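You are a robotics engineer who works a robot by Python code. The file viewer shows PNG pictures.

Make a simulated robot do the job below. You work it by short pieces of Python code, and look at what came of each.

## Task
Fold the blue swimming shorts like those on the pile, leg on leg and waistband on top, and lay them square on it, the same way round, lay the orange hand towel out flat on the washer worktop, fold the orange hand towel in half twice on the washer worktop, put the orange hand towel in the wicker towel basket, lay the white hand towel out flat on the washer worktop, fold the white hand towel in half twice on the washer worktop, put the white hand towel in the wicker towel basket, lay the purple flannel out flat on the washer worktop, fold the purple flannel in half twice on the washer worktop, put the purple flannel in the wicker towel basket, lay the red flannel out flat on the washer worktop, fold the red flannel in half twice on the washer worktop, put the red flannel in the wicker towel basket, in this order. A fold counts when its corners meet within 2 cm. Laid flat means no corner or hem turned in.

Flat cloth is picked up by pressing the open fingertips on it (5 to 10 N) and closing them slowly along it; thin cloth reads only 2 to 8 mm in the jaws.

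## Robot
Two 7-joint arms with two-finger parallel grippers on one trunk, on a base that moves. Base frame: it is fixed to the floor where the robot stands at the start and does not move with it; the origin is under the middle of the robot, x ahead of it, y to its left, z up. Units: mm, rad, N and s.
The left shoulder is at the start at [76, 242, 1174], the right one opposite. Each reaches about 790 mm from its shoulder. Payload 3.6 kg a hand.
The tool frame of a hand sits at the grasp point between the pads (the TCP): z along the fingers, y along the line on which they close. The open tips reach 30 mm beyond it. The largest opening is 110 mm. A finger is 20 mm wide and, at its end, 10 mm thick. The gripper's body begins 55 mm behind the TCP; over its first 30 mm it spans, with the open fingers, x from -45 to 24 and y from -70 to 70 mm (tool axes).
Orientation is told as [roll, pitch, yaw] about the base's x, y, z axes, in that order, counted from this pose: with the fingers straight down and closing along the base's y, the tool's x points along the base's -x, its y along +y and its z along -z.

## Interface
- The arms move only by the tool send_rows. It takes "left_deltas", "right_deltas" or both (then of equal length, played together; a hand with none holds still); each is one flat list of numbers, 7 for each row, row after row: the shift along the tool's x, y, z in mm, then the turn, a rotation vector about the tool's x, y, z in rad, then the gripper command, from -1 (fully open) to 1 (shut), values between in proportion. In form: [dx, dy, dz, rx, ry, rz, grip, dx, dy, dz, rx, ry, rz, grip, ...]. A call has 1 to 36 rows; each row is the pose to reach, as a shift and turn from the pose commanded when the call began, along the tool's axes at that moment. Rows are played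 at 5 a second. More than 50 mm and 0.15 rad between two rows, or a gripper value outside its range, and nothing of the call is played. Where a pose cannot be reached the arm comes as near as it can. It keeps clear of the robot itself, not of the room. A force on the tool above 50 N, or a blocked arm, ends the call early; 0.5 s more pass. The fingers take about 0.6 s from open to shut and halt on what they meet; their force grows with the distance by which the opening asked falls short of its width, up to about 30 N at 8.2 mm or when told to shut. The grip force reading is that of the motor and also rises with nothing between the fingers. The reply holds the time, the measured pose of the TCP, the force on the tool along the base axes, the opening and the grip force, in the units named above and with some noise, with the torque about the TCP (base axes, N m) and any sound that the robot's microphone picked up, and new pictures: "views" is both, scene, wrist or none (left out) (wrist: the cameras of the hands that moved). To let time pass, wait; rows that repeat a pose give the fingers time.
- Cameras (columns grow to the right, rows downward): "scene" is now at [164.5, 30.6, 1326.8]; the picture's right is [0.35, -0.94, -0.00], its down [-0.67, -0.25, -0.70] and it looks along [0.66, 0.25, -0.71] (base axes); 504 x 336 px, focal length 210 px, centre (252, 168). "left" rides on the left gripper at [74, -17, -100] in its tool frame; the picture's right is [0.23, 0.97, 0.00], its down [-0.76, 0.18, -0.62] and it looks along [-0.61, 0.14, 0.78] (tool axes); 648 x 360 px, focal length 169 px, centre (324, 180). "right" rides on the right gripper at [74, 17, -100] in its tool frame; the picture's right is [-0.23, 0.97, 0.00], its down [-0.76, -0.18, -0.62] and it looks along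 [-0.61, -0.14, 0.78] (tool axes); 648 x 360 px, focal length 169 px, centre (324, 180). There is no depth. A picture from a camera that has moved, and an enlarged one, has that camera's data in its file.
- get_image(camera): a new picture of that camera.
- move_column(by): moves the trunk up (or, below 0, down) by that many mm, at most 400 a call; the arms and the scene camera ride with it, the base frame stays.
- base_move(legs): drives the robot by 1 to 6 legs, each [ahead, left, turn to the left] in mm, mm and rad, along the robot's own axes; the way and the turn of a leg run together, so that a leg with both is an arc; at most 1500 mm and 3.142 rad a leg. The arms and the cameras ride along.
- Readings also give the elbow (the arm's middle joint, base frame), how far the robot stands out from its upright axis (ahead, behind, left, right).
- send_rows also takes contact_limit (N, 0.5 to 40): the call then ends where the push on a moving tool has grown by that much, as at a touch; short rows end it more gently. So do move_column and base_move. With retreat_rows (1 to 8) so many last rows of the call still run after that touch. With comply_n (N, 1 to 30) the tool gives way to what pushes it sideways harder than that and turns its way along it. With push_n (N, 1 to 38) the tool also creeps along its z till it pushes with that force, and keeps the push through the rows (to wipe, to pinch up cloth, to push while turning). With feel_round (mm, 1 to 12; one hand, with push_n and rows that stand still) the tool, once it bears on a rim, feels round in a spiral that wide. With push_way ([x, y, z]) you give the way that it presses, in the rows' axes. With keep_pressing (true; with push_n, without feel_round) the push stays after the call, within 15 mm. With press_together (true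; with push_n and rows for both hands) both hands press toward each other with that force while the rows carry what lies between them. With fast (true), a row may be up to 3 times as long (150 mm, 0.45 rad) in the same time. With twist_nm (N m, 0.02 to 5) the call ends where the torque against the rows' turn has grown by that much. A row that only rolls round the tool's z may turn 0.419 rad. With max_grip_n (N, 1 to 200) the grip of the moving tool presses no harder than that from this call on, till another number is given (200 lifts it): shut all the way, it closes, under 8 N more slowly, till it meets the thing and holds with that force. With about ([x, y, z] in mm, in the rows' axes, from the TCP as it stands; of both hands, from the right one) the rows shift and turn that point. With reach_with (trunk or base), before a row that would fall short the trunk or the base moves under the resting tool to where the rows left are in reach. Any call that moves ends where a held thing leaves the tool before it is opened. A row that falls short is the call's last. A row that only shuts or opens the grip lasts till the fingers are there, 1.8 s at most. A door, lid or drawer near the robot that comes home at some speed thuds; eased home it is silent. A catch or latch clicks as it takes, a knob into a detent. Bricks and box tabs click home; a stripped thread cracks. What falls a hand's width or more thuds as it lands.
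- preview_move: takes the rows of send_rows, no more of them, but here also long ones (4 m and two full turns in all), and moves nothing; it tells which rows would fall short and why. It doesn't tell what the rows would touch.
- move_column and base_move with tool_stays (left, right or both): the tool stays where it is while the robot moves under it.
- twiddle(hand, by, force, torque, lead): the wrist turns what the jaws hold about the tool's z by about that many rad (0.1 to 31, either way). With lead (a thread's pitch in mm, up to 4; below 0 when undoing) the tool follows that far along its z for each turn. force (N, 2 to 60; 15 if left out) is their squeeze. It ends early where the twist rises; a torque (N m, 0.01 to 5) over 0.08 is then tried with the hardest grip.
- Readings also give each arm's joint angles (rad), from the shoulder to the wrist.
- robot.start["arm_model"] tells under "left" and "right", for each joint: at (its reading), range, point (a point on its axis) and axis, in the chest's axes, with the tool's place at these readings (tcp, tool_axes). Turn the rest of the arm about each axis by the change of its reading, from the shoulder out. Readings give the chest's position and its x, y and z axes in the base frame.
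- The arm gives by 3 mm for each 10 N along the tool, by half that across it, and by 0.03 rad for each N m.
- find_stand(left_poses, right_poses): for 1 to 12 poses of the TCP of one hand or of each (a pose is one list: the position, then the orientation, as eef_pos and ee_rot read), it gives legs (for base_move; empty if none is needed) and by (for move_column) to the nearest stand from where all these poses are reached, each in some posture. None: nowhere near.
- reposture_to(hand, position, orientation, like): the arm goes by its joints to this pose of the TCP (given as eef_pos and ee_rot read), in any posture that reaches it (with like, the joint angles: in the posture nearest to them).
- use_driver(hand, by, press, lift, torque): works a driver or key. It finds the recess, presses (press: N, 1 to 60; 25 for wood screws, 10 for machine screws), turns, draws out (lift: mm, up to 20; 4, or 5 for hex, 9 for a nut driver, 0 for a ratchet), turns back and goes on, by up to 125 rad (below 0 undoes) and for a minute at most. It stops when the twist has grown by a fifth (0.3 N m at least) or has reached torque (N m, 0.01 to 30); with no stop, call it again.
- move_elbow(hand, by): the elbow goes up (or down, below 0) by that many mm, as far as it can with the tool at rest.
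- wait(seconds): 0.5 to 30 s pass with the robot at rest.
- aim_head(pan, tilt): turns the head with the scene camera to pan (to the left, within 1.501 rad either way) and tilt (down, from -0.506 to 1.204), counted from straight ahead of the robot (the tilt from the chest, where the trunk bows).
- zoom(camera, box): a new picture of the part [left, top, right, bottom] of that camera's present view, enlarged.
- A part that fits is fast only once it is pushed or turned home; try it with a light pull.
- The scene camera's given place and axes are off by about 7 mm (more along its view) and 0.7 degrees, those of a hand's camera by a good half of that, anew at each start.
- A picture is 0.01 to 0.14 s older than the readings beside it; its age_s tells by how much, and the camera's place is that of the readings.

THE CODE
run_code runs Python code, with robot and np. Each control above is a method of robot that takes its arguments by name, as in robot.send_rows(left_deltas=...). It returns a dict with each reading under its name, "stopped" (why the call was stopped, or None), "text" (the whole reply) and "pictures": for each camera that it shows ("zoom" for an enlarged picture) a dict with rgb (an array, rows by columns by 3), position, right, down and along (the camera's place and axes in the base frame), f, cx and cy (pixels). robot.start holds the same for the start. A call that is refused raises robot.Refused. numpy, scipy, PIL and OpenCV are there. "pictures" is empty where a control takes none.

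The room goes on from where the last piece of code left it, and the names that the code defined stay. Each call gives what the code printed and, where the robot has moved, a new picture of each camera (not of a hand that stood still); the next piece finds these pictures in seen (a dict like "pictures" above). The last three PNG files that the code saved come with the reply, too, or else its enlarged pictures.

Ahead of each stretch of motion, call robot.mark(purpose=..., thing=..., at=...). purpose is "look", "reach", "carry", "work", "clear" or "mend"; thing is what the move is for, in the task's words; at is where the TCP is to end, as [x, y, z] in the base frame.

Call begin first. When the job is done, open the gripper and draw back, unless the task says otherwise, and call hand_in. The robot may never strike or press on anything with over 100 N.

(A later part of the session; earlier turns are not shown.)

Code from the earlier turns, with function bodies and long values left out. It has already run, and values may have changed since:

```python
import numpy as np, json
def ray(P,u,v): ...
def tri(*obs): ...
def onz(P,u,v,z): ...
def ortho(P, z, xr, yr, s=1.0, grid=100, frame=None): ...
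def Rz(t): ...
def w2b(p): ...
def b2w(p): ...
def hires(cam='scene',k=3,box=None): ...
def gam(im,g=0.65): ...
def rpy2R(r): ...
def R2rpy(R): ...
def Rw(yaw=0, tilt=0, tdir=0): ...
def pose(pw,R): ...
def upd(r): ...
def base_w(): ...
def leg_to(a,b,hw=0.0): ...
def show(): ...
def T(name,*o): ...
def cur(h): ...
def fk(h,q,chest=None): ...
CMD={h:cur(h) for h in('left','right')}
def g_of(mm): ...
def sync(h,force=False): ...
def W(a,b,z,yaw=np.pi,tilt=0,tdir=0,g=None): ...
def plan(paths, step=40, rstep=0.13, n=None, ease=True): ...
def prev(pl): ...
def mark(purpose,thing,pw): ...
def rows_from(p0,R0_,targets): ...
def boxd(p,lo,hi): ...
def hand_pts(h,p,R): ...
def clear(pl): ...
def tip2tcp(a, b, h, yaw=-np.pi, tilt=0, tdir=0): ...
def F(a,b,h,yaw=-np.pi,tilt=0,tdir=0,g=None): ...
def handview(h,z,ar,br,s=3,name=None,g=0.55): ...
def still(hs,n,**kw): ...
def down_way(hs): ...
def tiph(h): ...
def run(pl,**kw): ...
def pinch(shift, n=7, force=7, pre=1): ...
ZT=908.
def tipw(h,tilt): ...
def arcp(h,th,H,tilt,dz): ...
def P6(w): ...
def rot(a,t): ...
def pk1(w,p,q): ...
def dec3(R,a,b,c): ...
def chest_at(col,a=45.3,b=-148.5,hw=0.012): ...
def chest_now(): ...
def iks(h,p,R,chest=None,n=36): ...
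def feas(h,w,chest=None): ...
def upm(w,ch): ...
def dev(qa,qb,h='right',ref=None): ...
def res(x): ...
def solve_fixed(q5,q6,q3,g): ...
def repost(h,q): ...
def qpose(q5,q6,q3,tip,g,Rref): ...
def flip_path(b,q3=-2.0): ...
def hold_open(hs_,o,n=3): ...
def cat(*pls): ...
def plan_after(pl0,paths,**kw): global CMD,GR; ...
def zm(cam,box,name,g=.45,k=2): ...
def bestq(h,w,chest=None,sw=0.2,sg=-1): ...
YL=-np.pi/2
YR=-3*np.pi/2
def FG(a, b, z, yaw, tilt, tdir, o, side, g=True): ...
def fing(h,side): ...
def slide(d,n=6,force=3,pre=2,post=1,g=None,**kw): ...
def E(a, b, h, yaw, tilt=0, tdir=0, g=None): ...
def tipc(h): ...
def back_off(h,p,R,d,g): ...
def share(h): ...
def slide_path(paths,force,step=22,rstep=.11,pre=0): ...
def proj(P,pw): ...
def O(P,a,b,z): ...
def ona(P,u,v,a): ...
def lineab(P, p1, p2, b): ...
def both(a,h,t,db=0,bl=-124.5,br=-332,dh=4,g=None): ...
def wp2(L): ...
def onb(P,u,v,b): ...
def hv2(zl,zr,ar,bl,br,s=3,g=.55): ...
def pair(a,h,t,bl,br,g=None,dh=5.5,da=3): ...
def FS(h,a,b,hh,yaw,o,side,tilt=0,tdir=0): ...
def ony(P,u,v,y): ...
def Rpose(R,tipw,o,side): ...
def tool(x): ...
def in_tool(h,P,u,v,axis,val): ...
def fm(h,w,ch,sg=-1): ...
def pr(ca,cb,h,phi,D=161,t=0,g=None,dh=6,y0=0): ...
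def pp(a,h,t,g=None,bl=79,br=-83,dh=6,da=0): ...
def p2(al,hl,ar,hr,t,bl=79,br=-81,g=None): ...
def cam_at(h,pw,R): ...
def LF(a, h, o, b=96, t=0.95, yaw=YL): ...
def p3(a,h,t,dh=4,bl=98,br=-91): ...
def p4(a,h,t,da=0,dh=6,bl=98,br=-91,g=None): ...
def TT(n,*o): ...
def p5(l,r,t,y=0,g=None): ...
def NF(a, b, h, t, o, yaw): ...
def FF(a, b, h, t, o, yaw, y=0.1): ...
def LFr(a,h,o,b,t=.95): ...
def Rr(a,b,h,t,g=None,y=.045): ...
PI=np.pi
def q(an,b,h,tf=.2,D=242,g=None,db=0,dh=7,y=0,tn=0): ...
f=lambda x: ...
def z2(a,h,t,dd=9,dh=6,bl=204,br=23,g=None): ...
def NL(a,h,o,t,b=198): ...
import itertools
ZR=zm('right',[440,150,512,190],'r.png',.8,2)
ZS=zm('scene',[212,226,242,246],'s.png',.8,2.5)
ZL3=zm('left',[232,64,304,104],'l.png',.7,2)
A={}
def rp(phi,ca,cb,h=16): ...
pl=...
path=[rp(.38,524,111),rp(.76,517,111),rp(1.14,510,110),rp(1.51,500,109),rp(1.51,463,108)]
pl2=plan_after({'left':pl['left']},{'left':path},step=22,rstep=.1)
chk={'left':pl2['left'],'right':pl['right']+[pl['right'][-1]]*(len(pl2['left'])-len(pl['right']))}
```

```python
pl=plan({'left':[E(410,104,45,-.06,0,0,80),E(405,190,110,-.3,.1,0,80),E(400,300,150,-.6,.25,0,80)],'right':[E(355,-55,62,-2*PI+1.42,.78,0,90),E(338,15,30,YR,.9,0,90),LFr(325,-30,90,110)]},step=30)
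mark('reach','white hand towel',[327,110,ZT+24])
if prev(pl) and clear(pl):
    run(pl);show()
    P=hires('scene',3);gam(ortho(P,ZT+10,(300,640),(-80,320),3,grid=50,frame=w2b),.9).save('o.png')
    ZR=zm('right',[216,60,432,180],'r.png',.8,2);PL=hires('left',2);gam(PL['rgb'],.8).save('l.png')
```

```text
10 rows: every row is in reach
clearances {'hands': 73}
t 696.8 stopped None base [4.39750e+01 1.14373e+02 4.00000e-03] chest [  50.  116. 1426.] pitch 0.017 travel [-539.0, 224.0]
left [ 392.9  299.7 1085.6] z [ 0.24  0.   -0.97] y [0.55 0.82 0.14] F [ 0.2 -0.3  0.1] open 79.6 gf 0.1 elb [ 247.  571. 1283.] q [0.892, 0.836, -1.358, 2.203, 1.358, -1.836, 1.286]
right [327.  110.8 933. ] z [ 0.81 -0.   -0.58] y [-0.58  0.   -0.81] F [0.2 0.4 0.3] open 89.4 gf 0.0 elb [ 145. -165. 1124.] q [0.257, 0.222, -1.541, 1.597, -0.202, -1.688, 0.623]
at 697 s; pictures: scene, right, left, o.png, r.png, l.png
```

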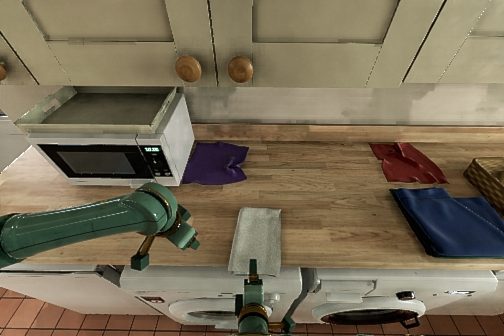

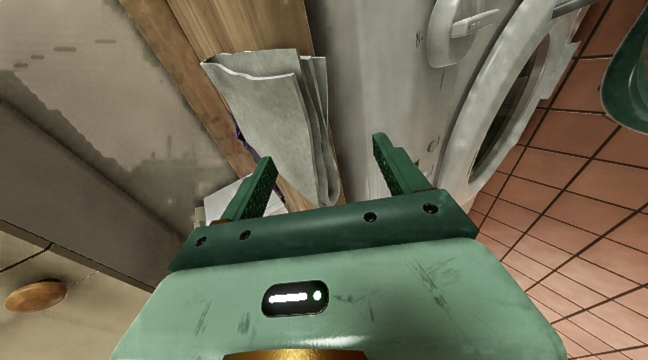

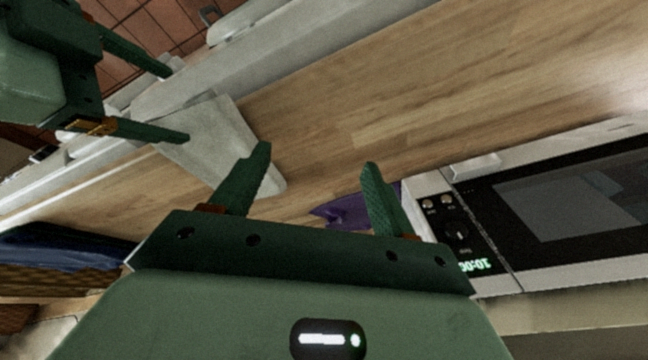

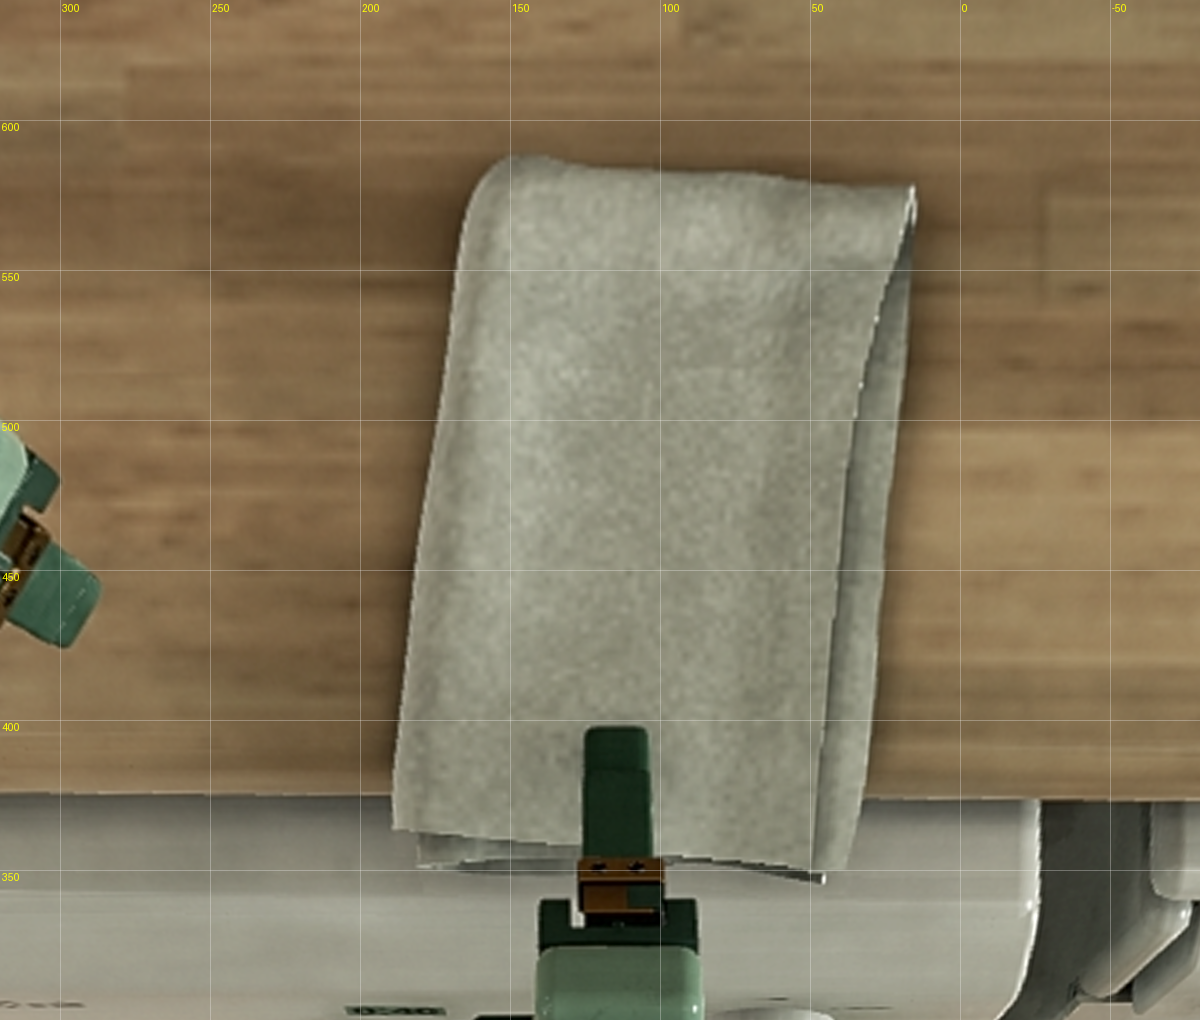

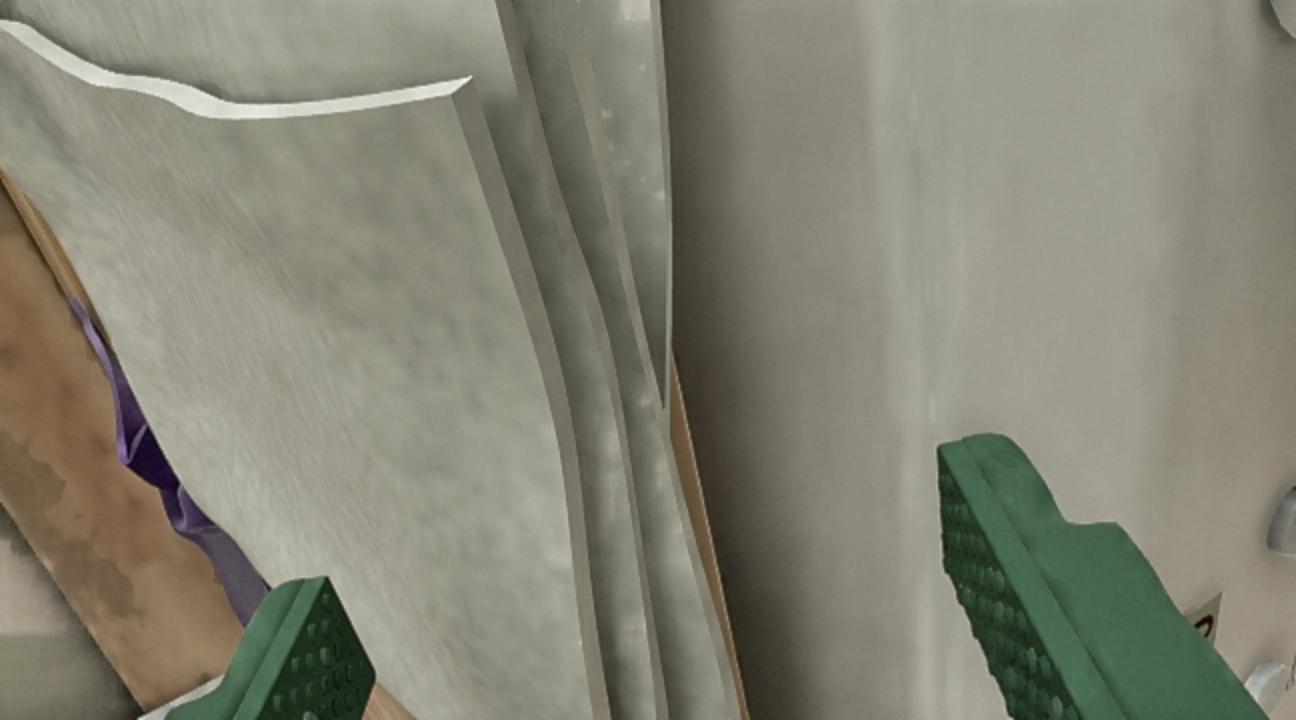

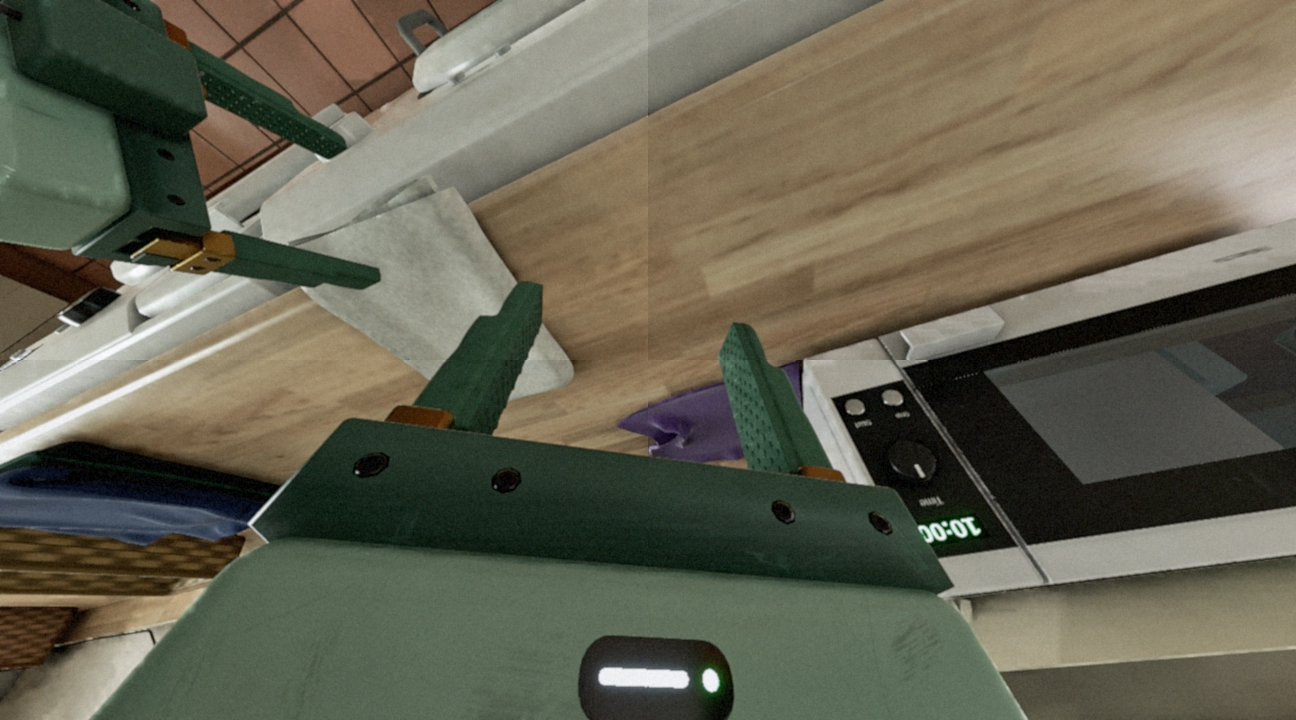

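```python
for u,v in((671,300),(668,420),(690,520),(720,640),(570,420),(585,600)):
    print(u,v,[f(onb(ZR,u,v,b)) for b in (90,100,110,120)])
```

```text
671 300 [array([393.2,  90. , -33. ]), array([422.7, 100. , -52.2]), array([452.1, 110. , -71.5]), array([481.6, 120. , -90.7])]
668 420 [array([350.5,  90. ,  -0.7]), array([372. , 100. , -13.9]), array([393.4, 110. , -27. ]), array([414.9, 120. , -40.2])]
690 520 [array([325.,  90.,  15.]), array([341.6, 100. ,   4.8]), array([358.3, 110. ,  -5.4]), array([375. , 120. , -15.6])]
720 640 [array([303.7,  90. ,  27.8]), array([316.3, 100. ,  20. ]), array([329. , 110. ,  12.2]), array([341.6, 120. ,   4.4])]
570 420 [array([365.4,  90. ,   6.2]), array([389.7, 100. ,  -5.6]), array([413.9, 110. , -17.5]), array([438.2, 120. , -29.3])]
585 600 [array([321.4,  90. ,  31.8]), array([337.4, 100. ,  24.8]), array([353.4, 110. ,  17.8]), array([369.4, 120. ,  10.8])]
at 697 s; pictures: none, as the robot has not moved
```

```python
bb=110
def LFy(a,h,o,b,t=.95,y=-.06): return E(a+o/2*np.cos(t)*np.cos(y),b+o/2*np.cos(t)*np.sin(y),h+o/2*np.sin(t),YR+y,t,y,o)
pl=plan({'right':[LFy(355,-34,90,bb+1),LFy(377,-31,88,bb),LFy(377,-13,64,bb),LFy(379,2,40,bb),LFy(380,13,13,bb)]},step=12)
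pl['right']=pl['right']+[(pl['right'][-1][0]+np.array([0,0,.3]),pl['right'][-1][1],1.0)]
mark('reach','white hand towel',[360,bb,ZT+36])
if prev(pl):
    run(pl);show()
    P=hires('scene',3);gam(ortho(P,ZT+10,(300,640),(-80,320),3,grid=50,frame=w2b),.9).save('o.png')
    ZR=zm('right',[180,30,468,190],'r.png',.8,2)
```

```text
9 rows: every row is in reach
t 699.5 stopped None base [4.39750e+01 1.14373e+02 4.00000e-03] chest [  50.  116. 1425.] pitch 0.018 travel [-539.0, 224.0]
left [ 392.9  299.9 1085.4] z [ 0.24  0.   -0.97] y [0.55 0.82 0.14] F [ 0.4 -0.2  0.2] open 79.6 gf 0.0 elb [ 248.  571. 1283.] q [0.894, 0.836, -1.358, 2.203, 1.361, -1.84, 1.292]
right [359.3 112.5 944.9] z [ 0.82 -0.04 -0.58] y [-0.58  0.04 -0.82] F [ 0.4 -0.3  0.9] open 18.9 gf 26.9 elb [ 159. -156. 1126.] q [0.295, 0.192, -1.482, 1.578, -0.15, -1.703, 0.606]
at 700 s; pictures: scene, right, o.png, r.png
```

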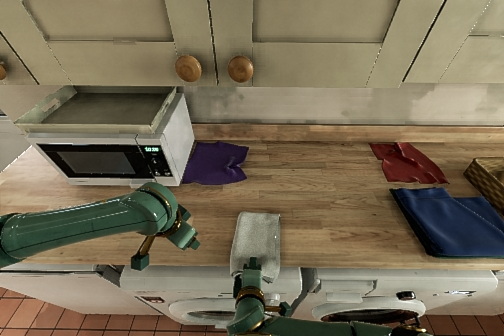

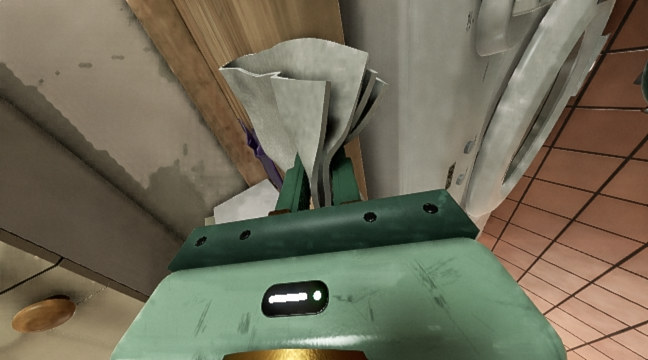

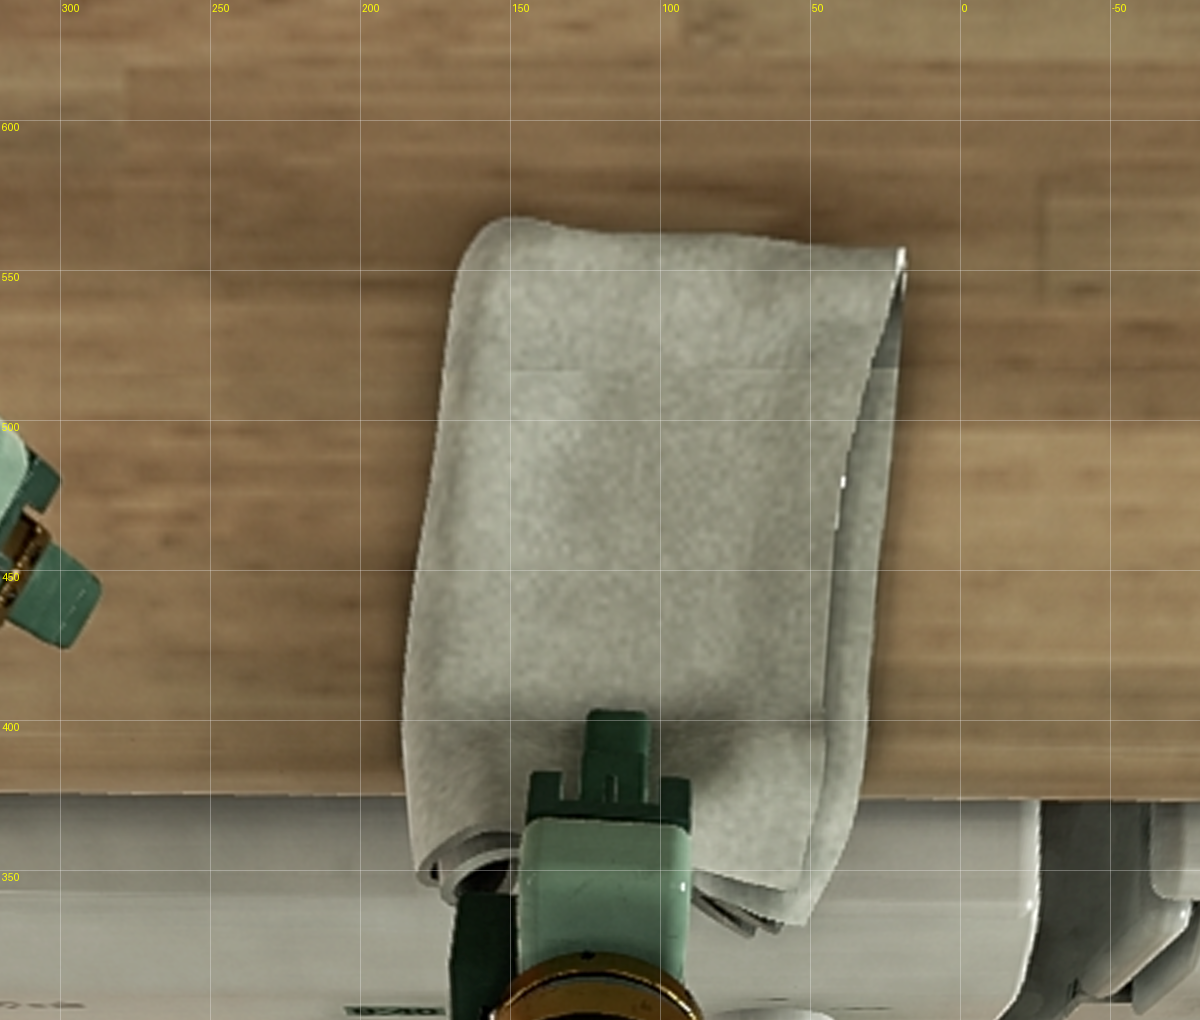

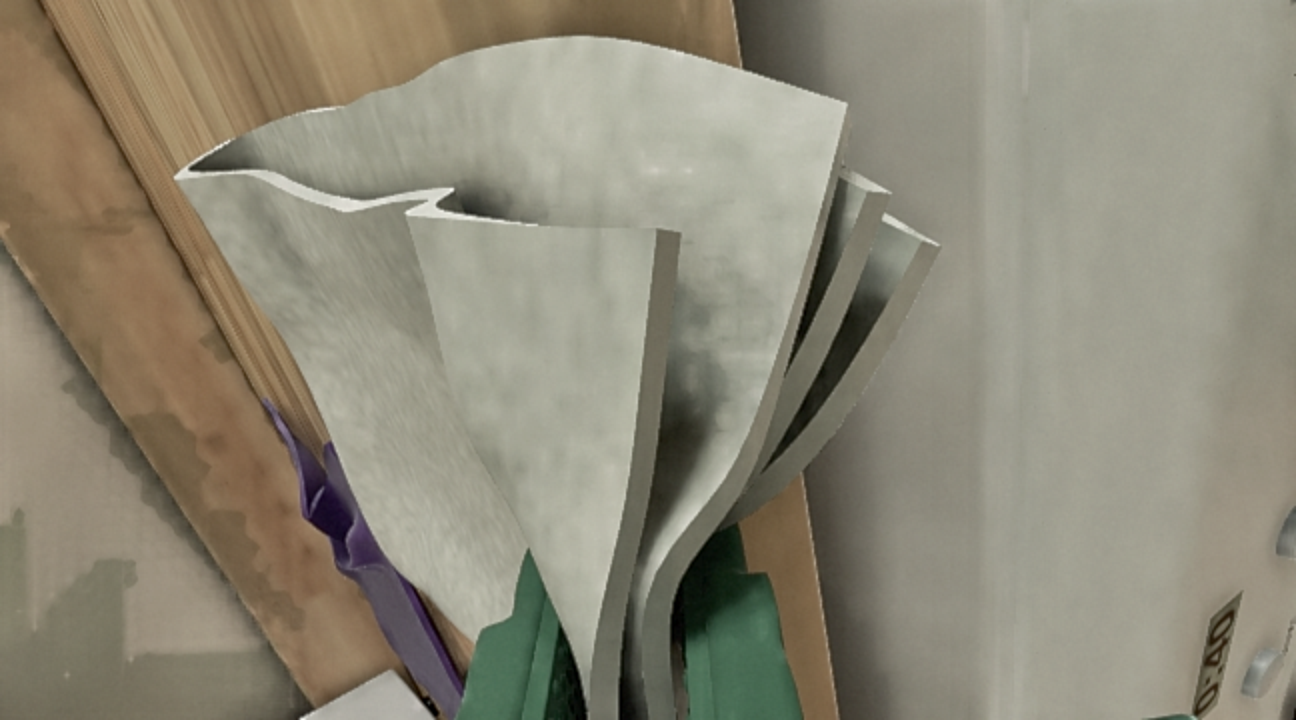

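```python
zm('right',[266,140,374,210],'r.png',.6,2);zm('left',[130,70,274,150],'l.png',.7,2);zm('scene',[225,255,285,295],'s.png',.8,2.5)
```

```text
at 700 s; pictures: r.png, l.png, s.png
```

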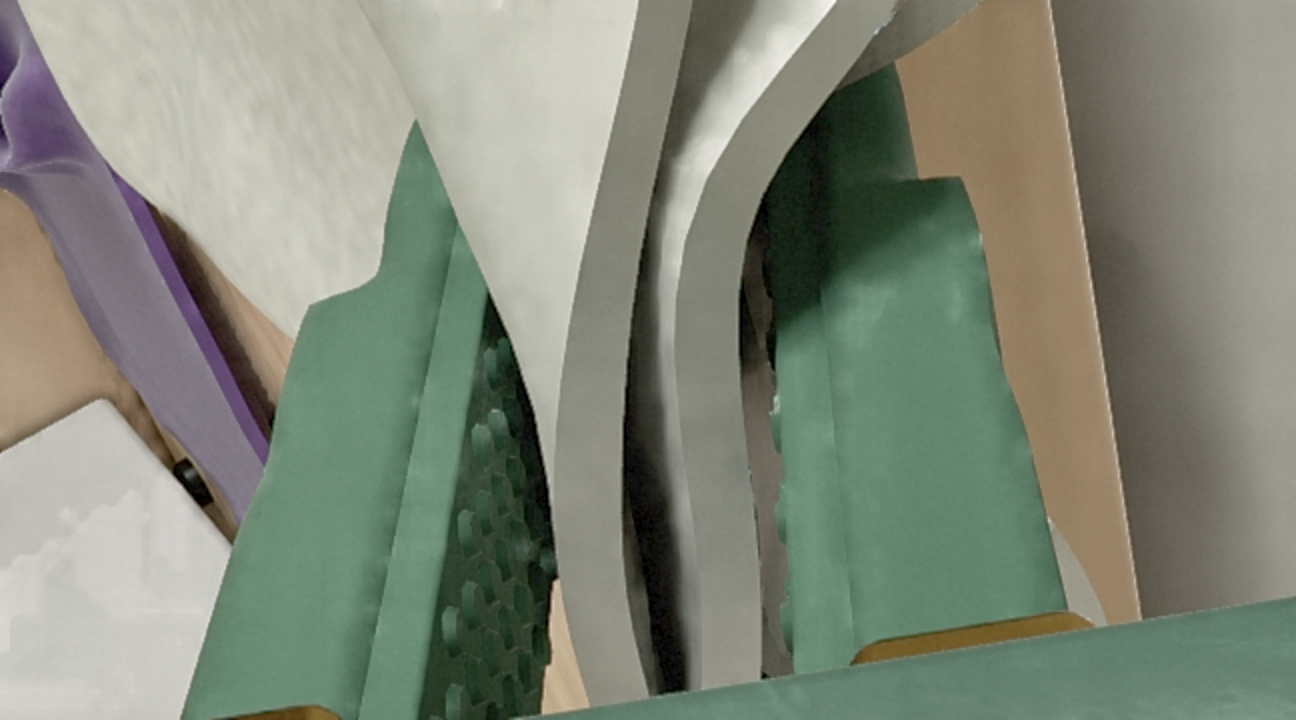

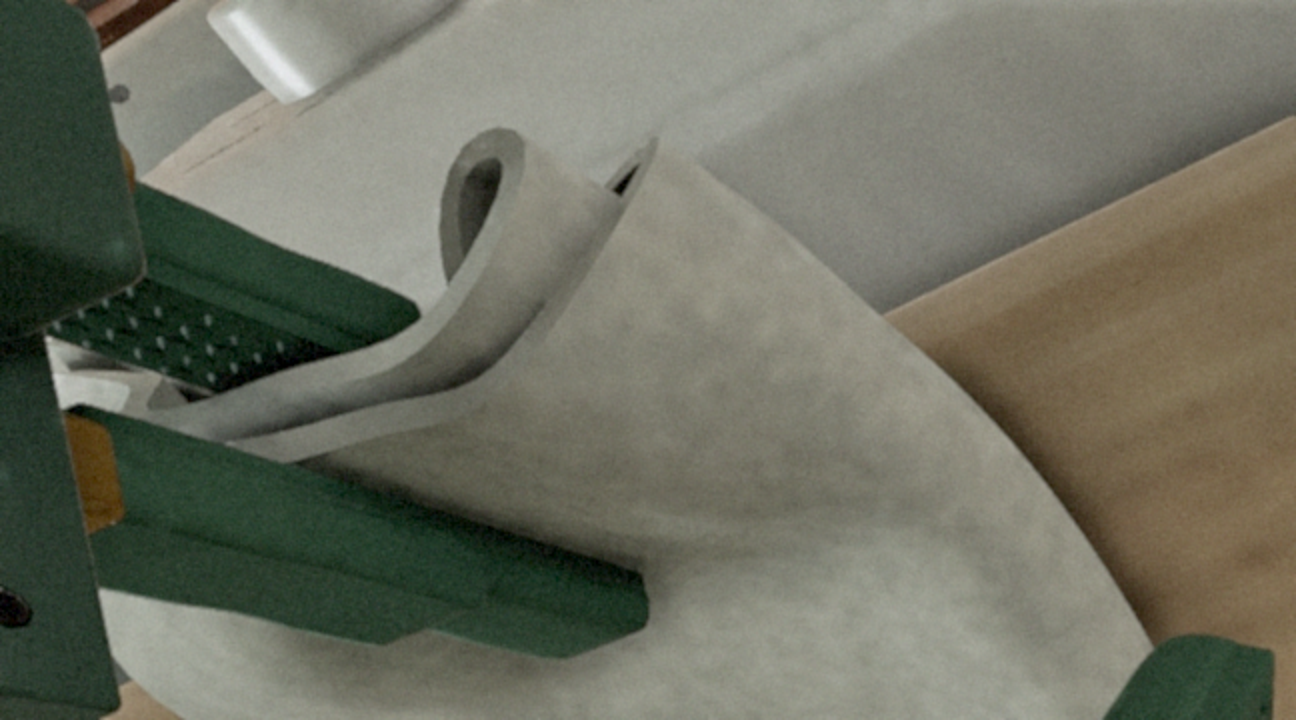

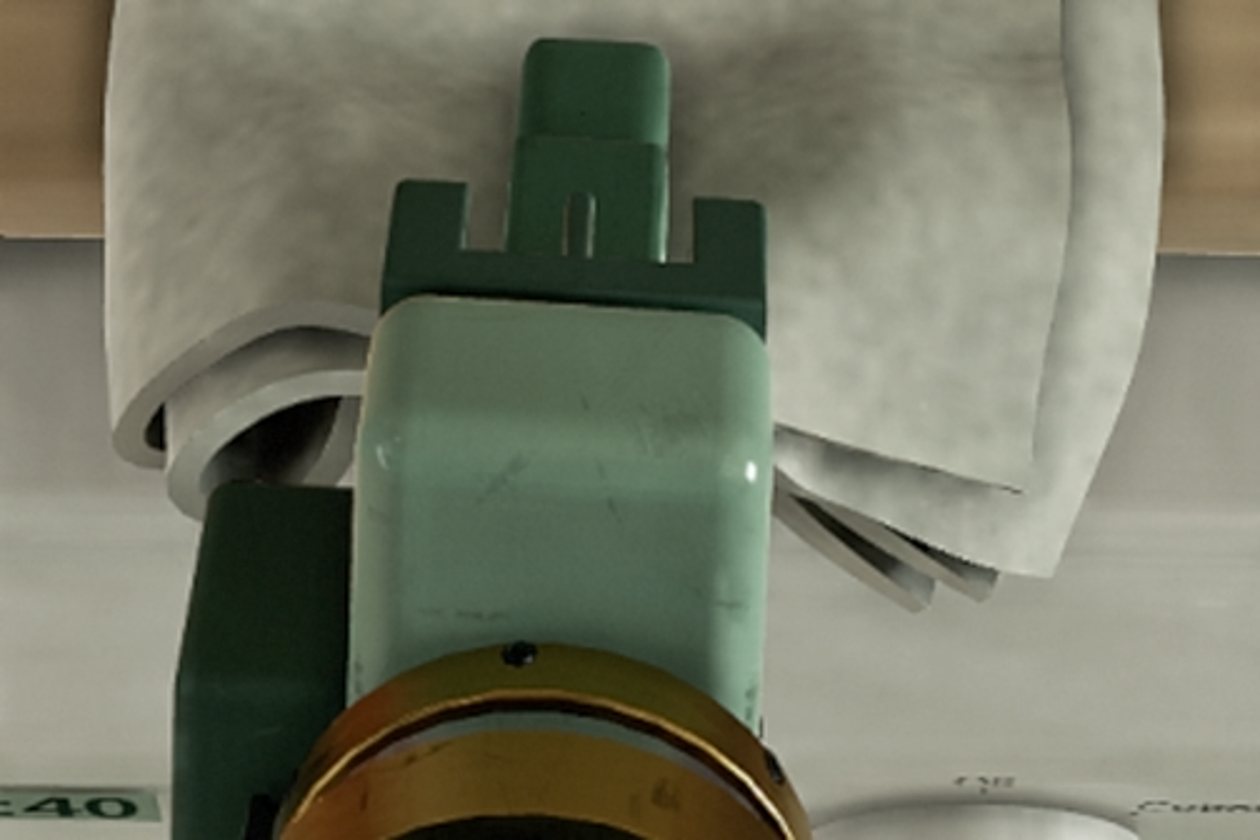

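```python
p,R=CMD['right']
pl=plan({'right':[dict(p=b2w(p)+[8,-.5,9],R=R,g=None),dict(p=b2w(p)+[22,-1.3,10],R=R,g=None)]},step=12)
lo=fing('right',1)-[0,0,ZT]+[22,-1.3,10];print(lo)
pl=plan_after(pl,{'right':[LFy(lo[0],lo[2],62,lo[1]),LFy(lo[0]-14,lo[2],72,lo[1]+.8),LFy(lo[0]-26,lo[2]-2,74,lo[1]+1.5)]},step=9)
mark('mend','white hand towel',[372,110,ZT+68])
if prev(pl):
    run(pl);show();print(fing('right',1)-[0,0,ZT])
    P=hires('scene',3);gam(ortho(P,ZT+10,(300,640),(-80,320),3,grid=50,frame=w2b),.9).save('o.png')
    ZR=zm('right',[216,50,504,210],'r.png',.7,2);zm('left',[130,70,274,150],'l.png',.7,2)
```

```text
[400.3 110.2  21.9]
11 rows: every row is in reach
t 702.4 stopped None base [4.39750e+01 1.14373e+02 4.00000e-03] chest [  50.  116. 1426.] pitch 0.017 travel [-539.0, 224.0]
left [ 392.9  299.9 1085.4] z [ 0.24  0.   -0.97] y [0.55 0.82 0.14] F [ 0.4 -0.2  0.2] open 79.6 gf 0.2 elb [ 248.  571. 1283.] q [0.892, 0.836, -1.358, 2.203, 1.36, -1.84, 1.29]
right [371.5 112.6 976.5] z [ 0.81 -0.05 -0.58] y [-0.58  0.03 -0.82] F [ 0.3 -0.1  0.4] open 75.1 gf 0.3 elb [ 166. -160. 1129.] q [0.314, 0.204, -1.438, 1.681, -0.087, -1.772, 0.536]
[374.3 112.4  20.5]
at 702 s; pictures: scene, right, o.png, r.png, l.png
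```

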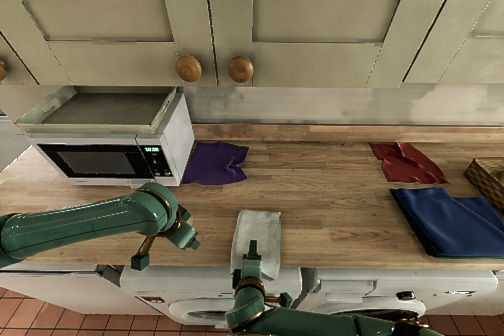

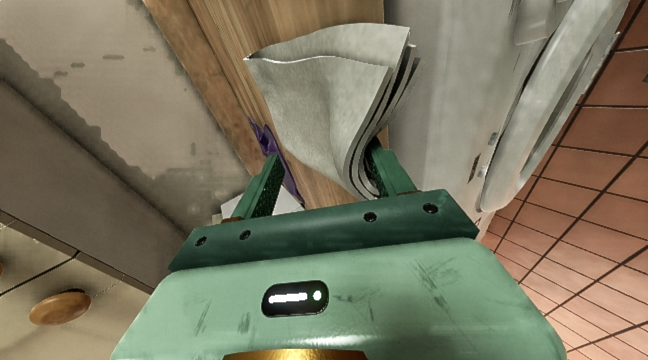

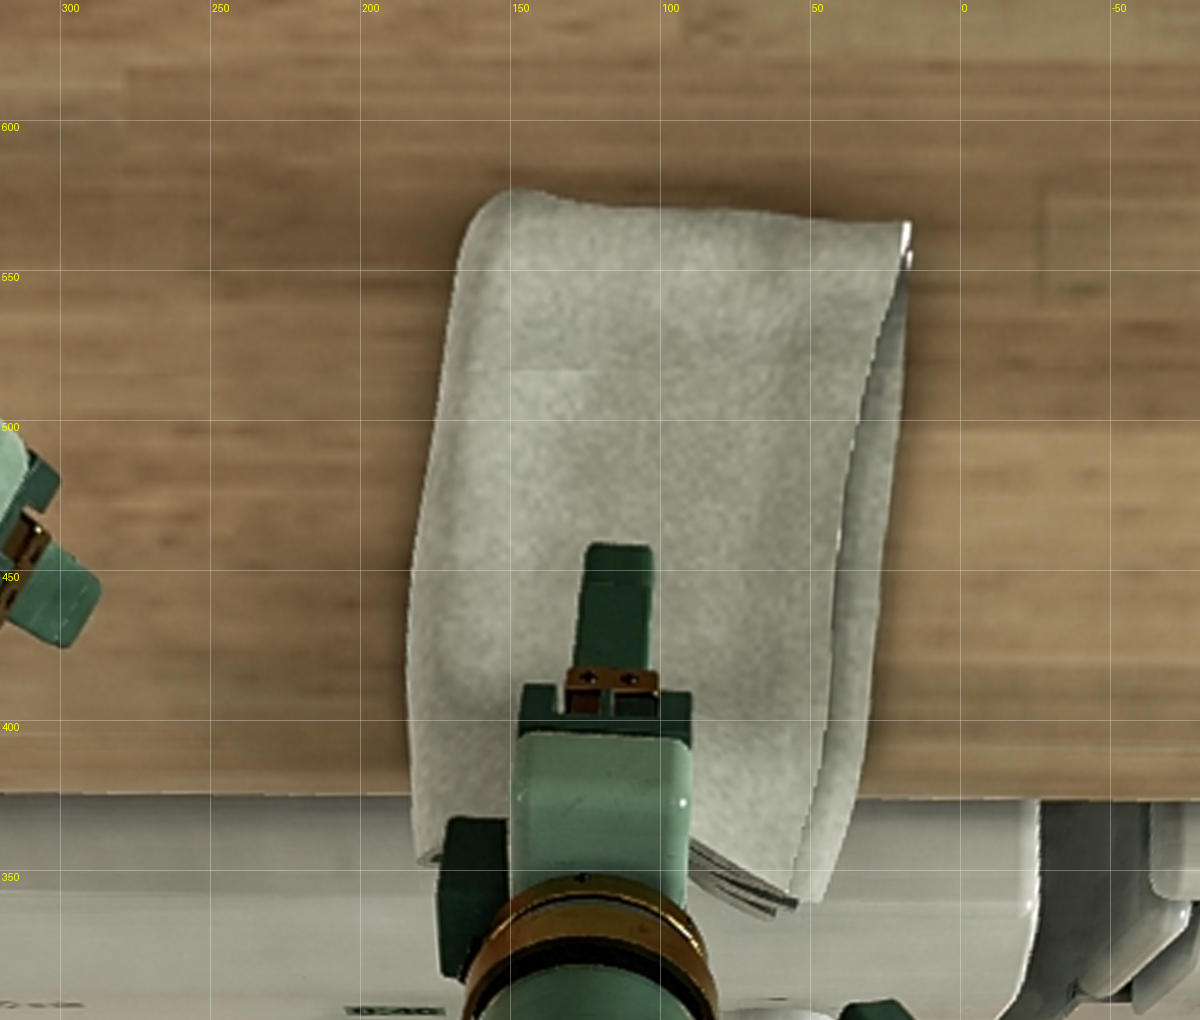

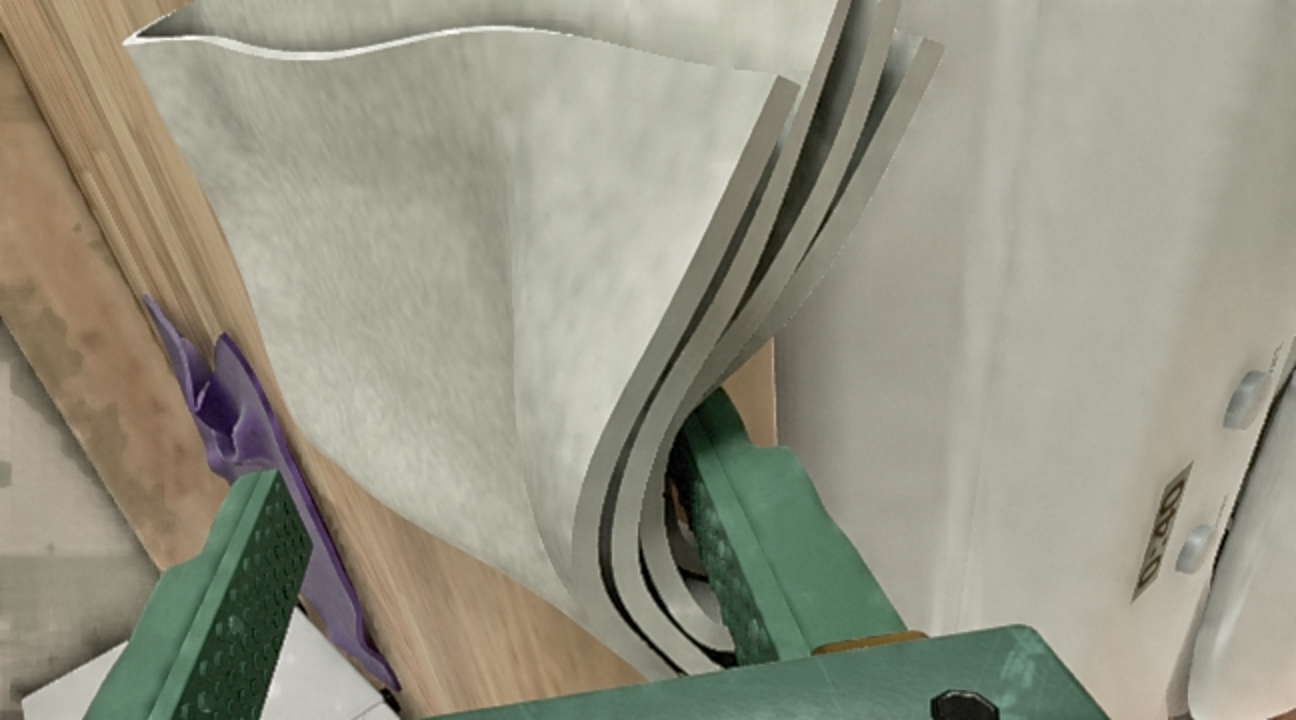

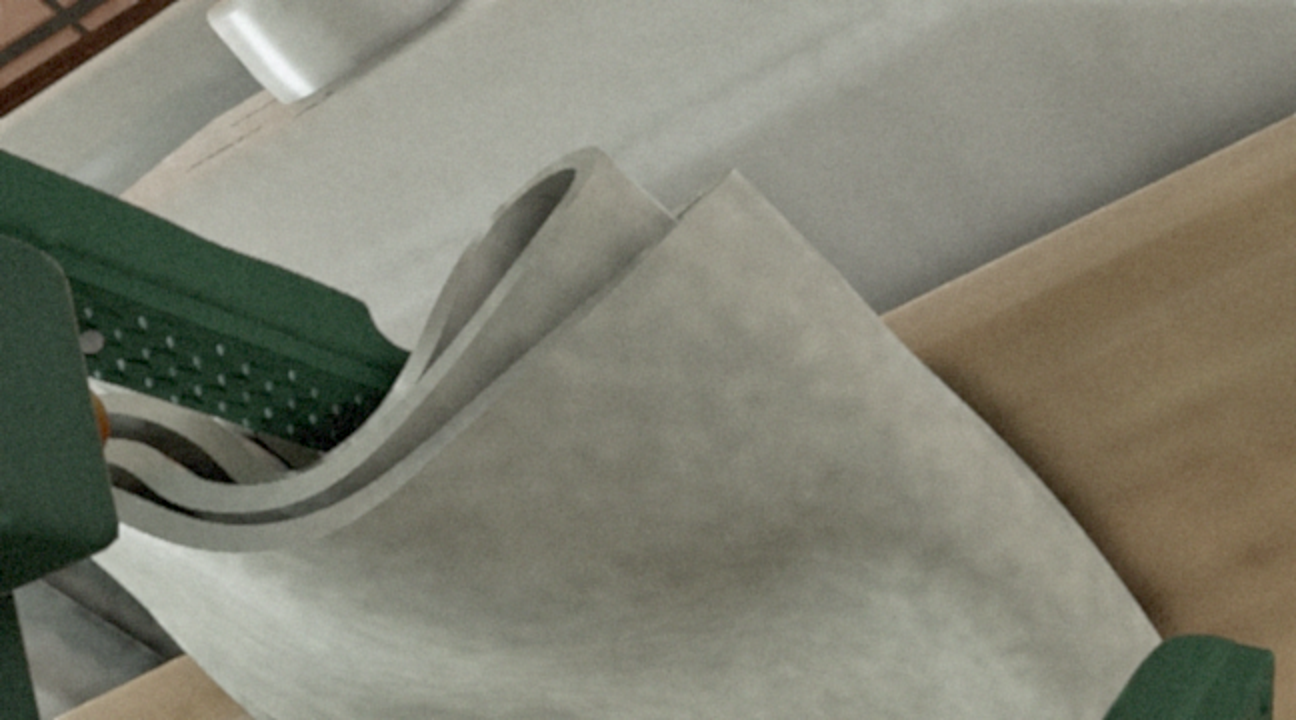

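```python
zm('right',[335,130,425,200],'r.png',.45,2);zm('left',[136,100,190,140],'l.png',.5,2)
```

```text
at 702 s; pictures: r.png, l.png
```

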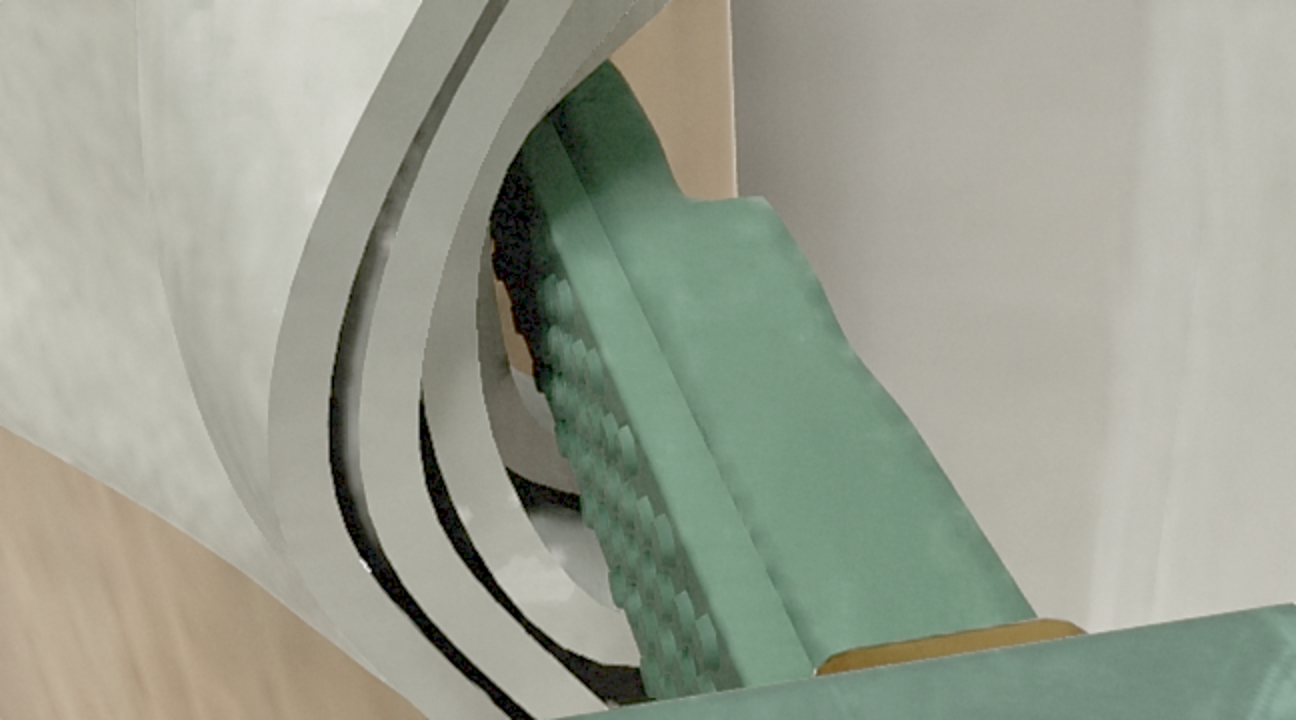

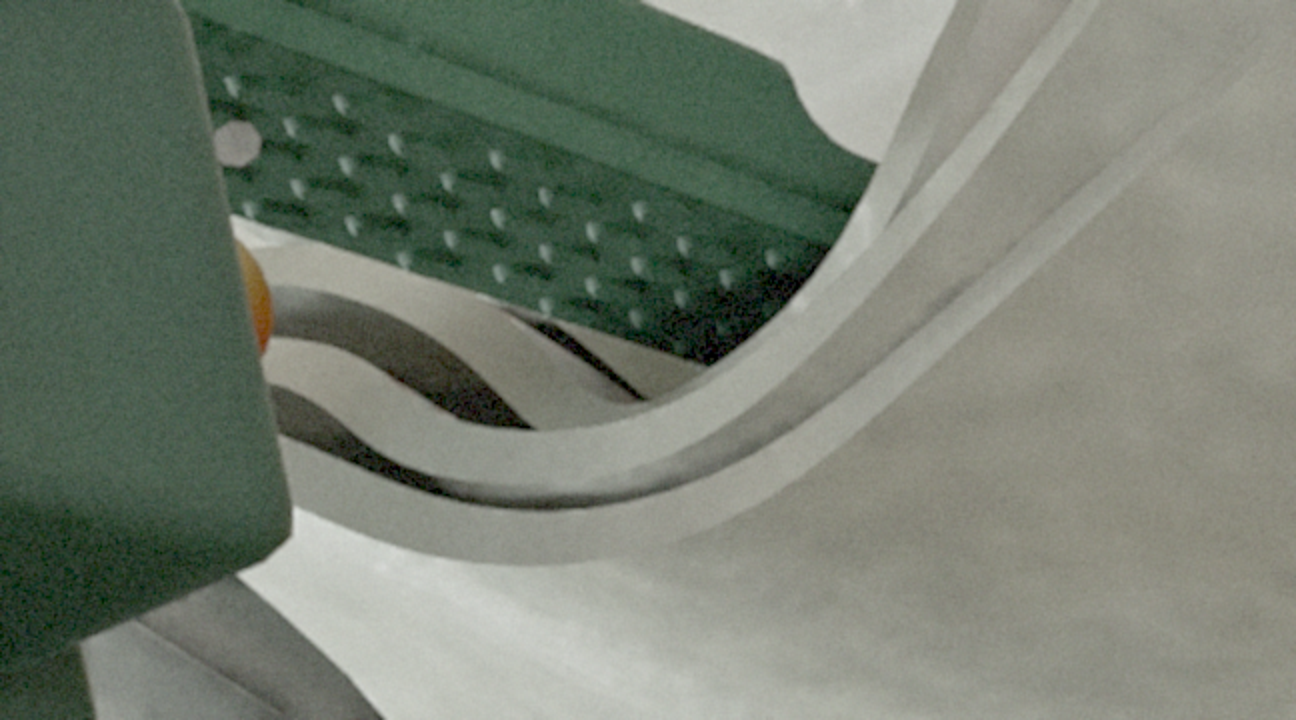

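```python
pl=plan({'right':[LFy(374.3,21,40,112),LFy(374.3,21,12,112)]},step=8)
pl['right']=pl['right']+[(pl['right'][-1][0]+np.array([0,0,.3]),pl['right'][-1][1],1.0)]
mark('reach','white hand towel',[354,112,ZT+43])
run(pl);show()
P=hires('scene',3);gam(ortho(P,ZT+10,(300,640),(-80,320),3,grid=50,frame=w2b),.9).save('o.png')
ZR=zm('right',[180,30,468,210],'r.png',.7,2);zm('left',[130,70,274,150],'l.png',.7,2)
```

```text
t 704.7 stopped None base [4.39750e+01 1.14373e+02 4.00000e-03] chest [  50.  116. 1426.] pitch 0.018 travel [-539.0, 224.0]
left [ 392.9  299.9 1085.4] z [ 0.24  0.   -0.97] y [0.55 0.82 0.14] F [ 0.3 -0.2  0.2] open 79.6 gf 0.1 elb [ 247.  571. 1283.] q [0.892, 0.836, -1.358, 2.203, 1.36, -1.84, 1.29]
right [353.5 114.6 952.1] z [ 0.81 -0.05 -0.58] y [-0.58  0.03 -0.81] F [ 0.3 -0.2  0.3] open 10.0 gf 29.4 elb [ 155. -155. 1125.] q [0.279, 0.188, -1.471, 1.607, -0.143, -1.737, 0.588]
at 705 s; pictures: scene, right, o.png, r.png, l.png
```

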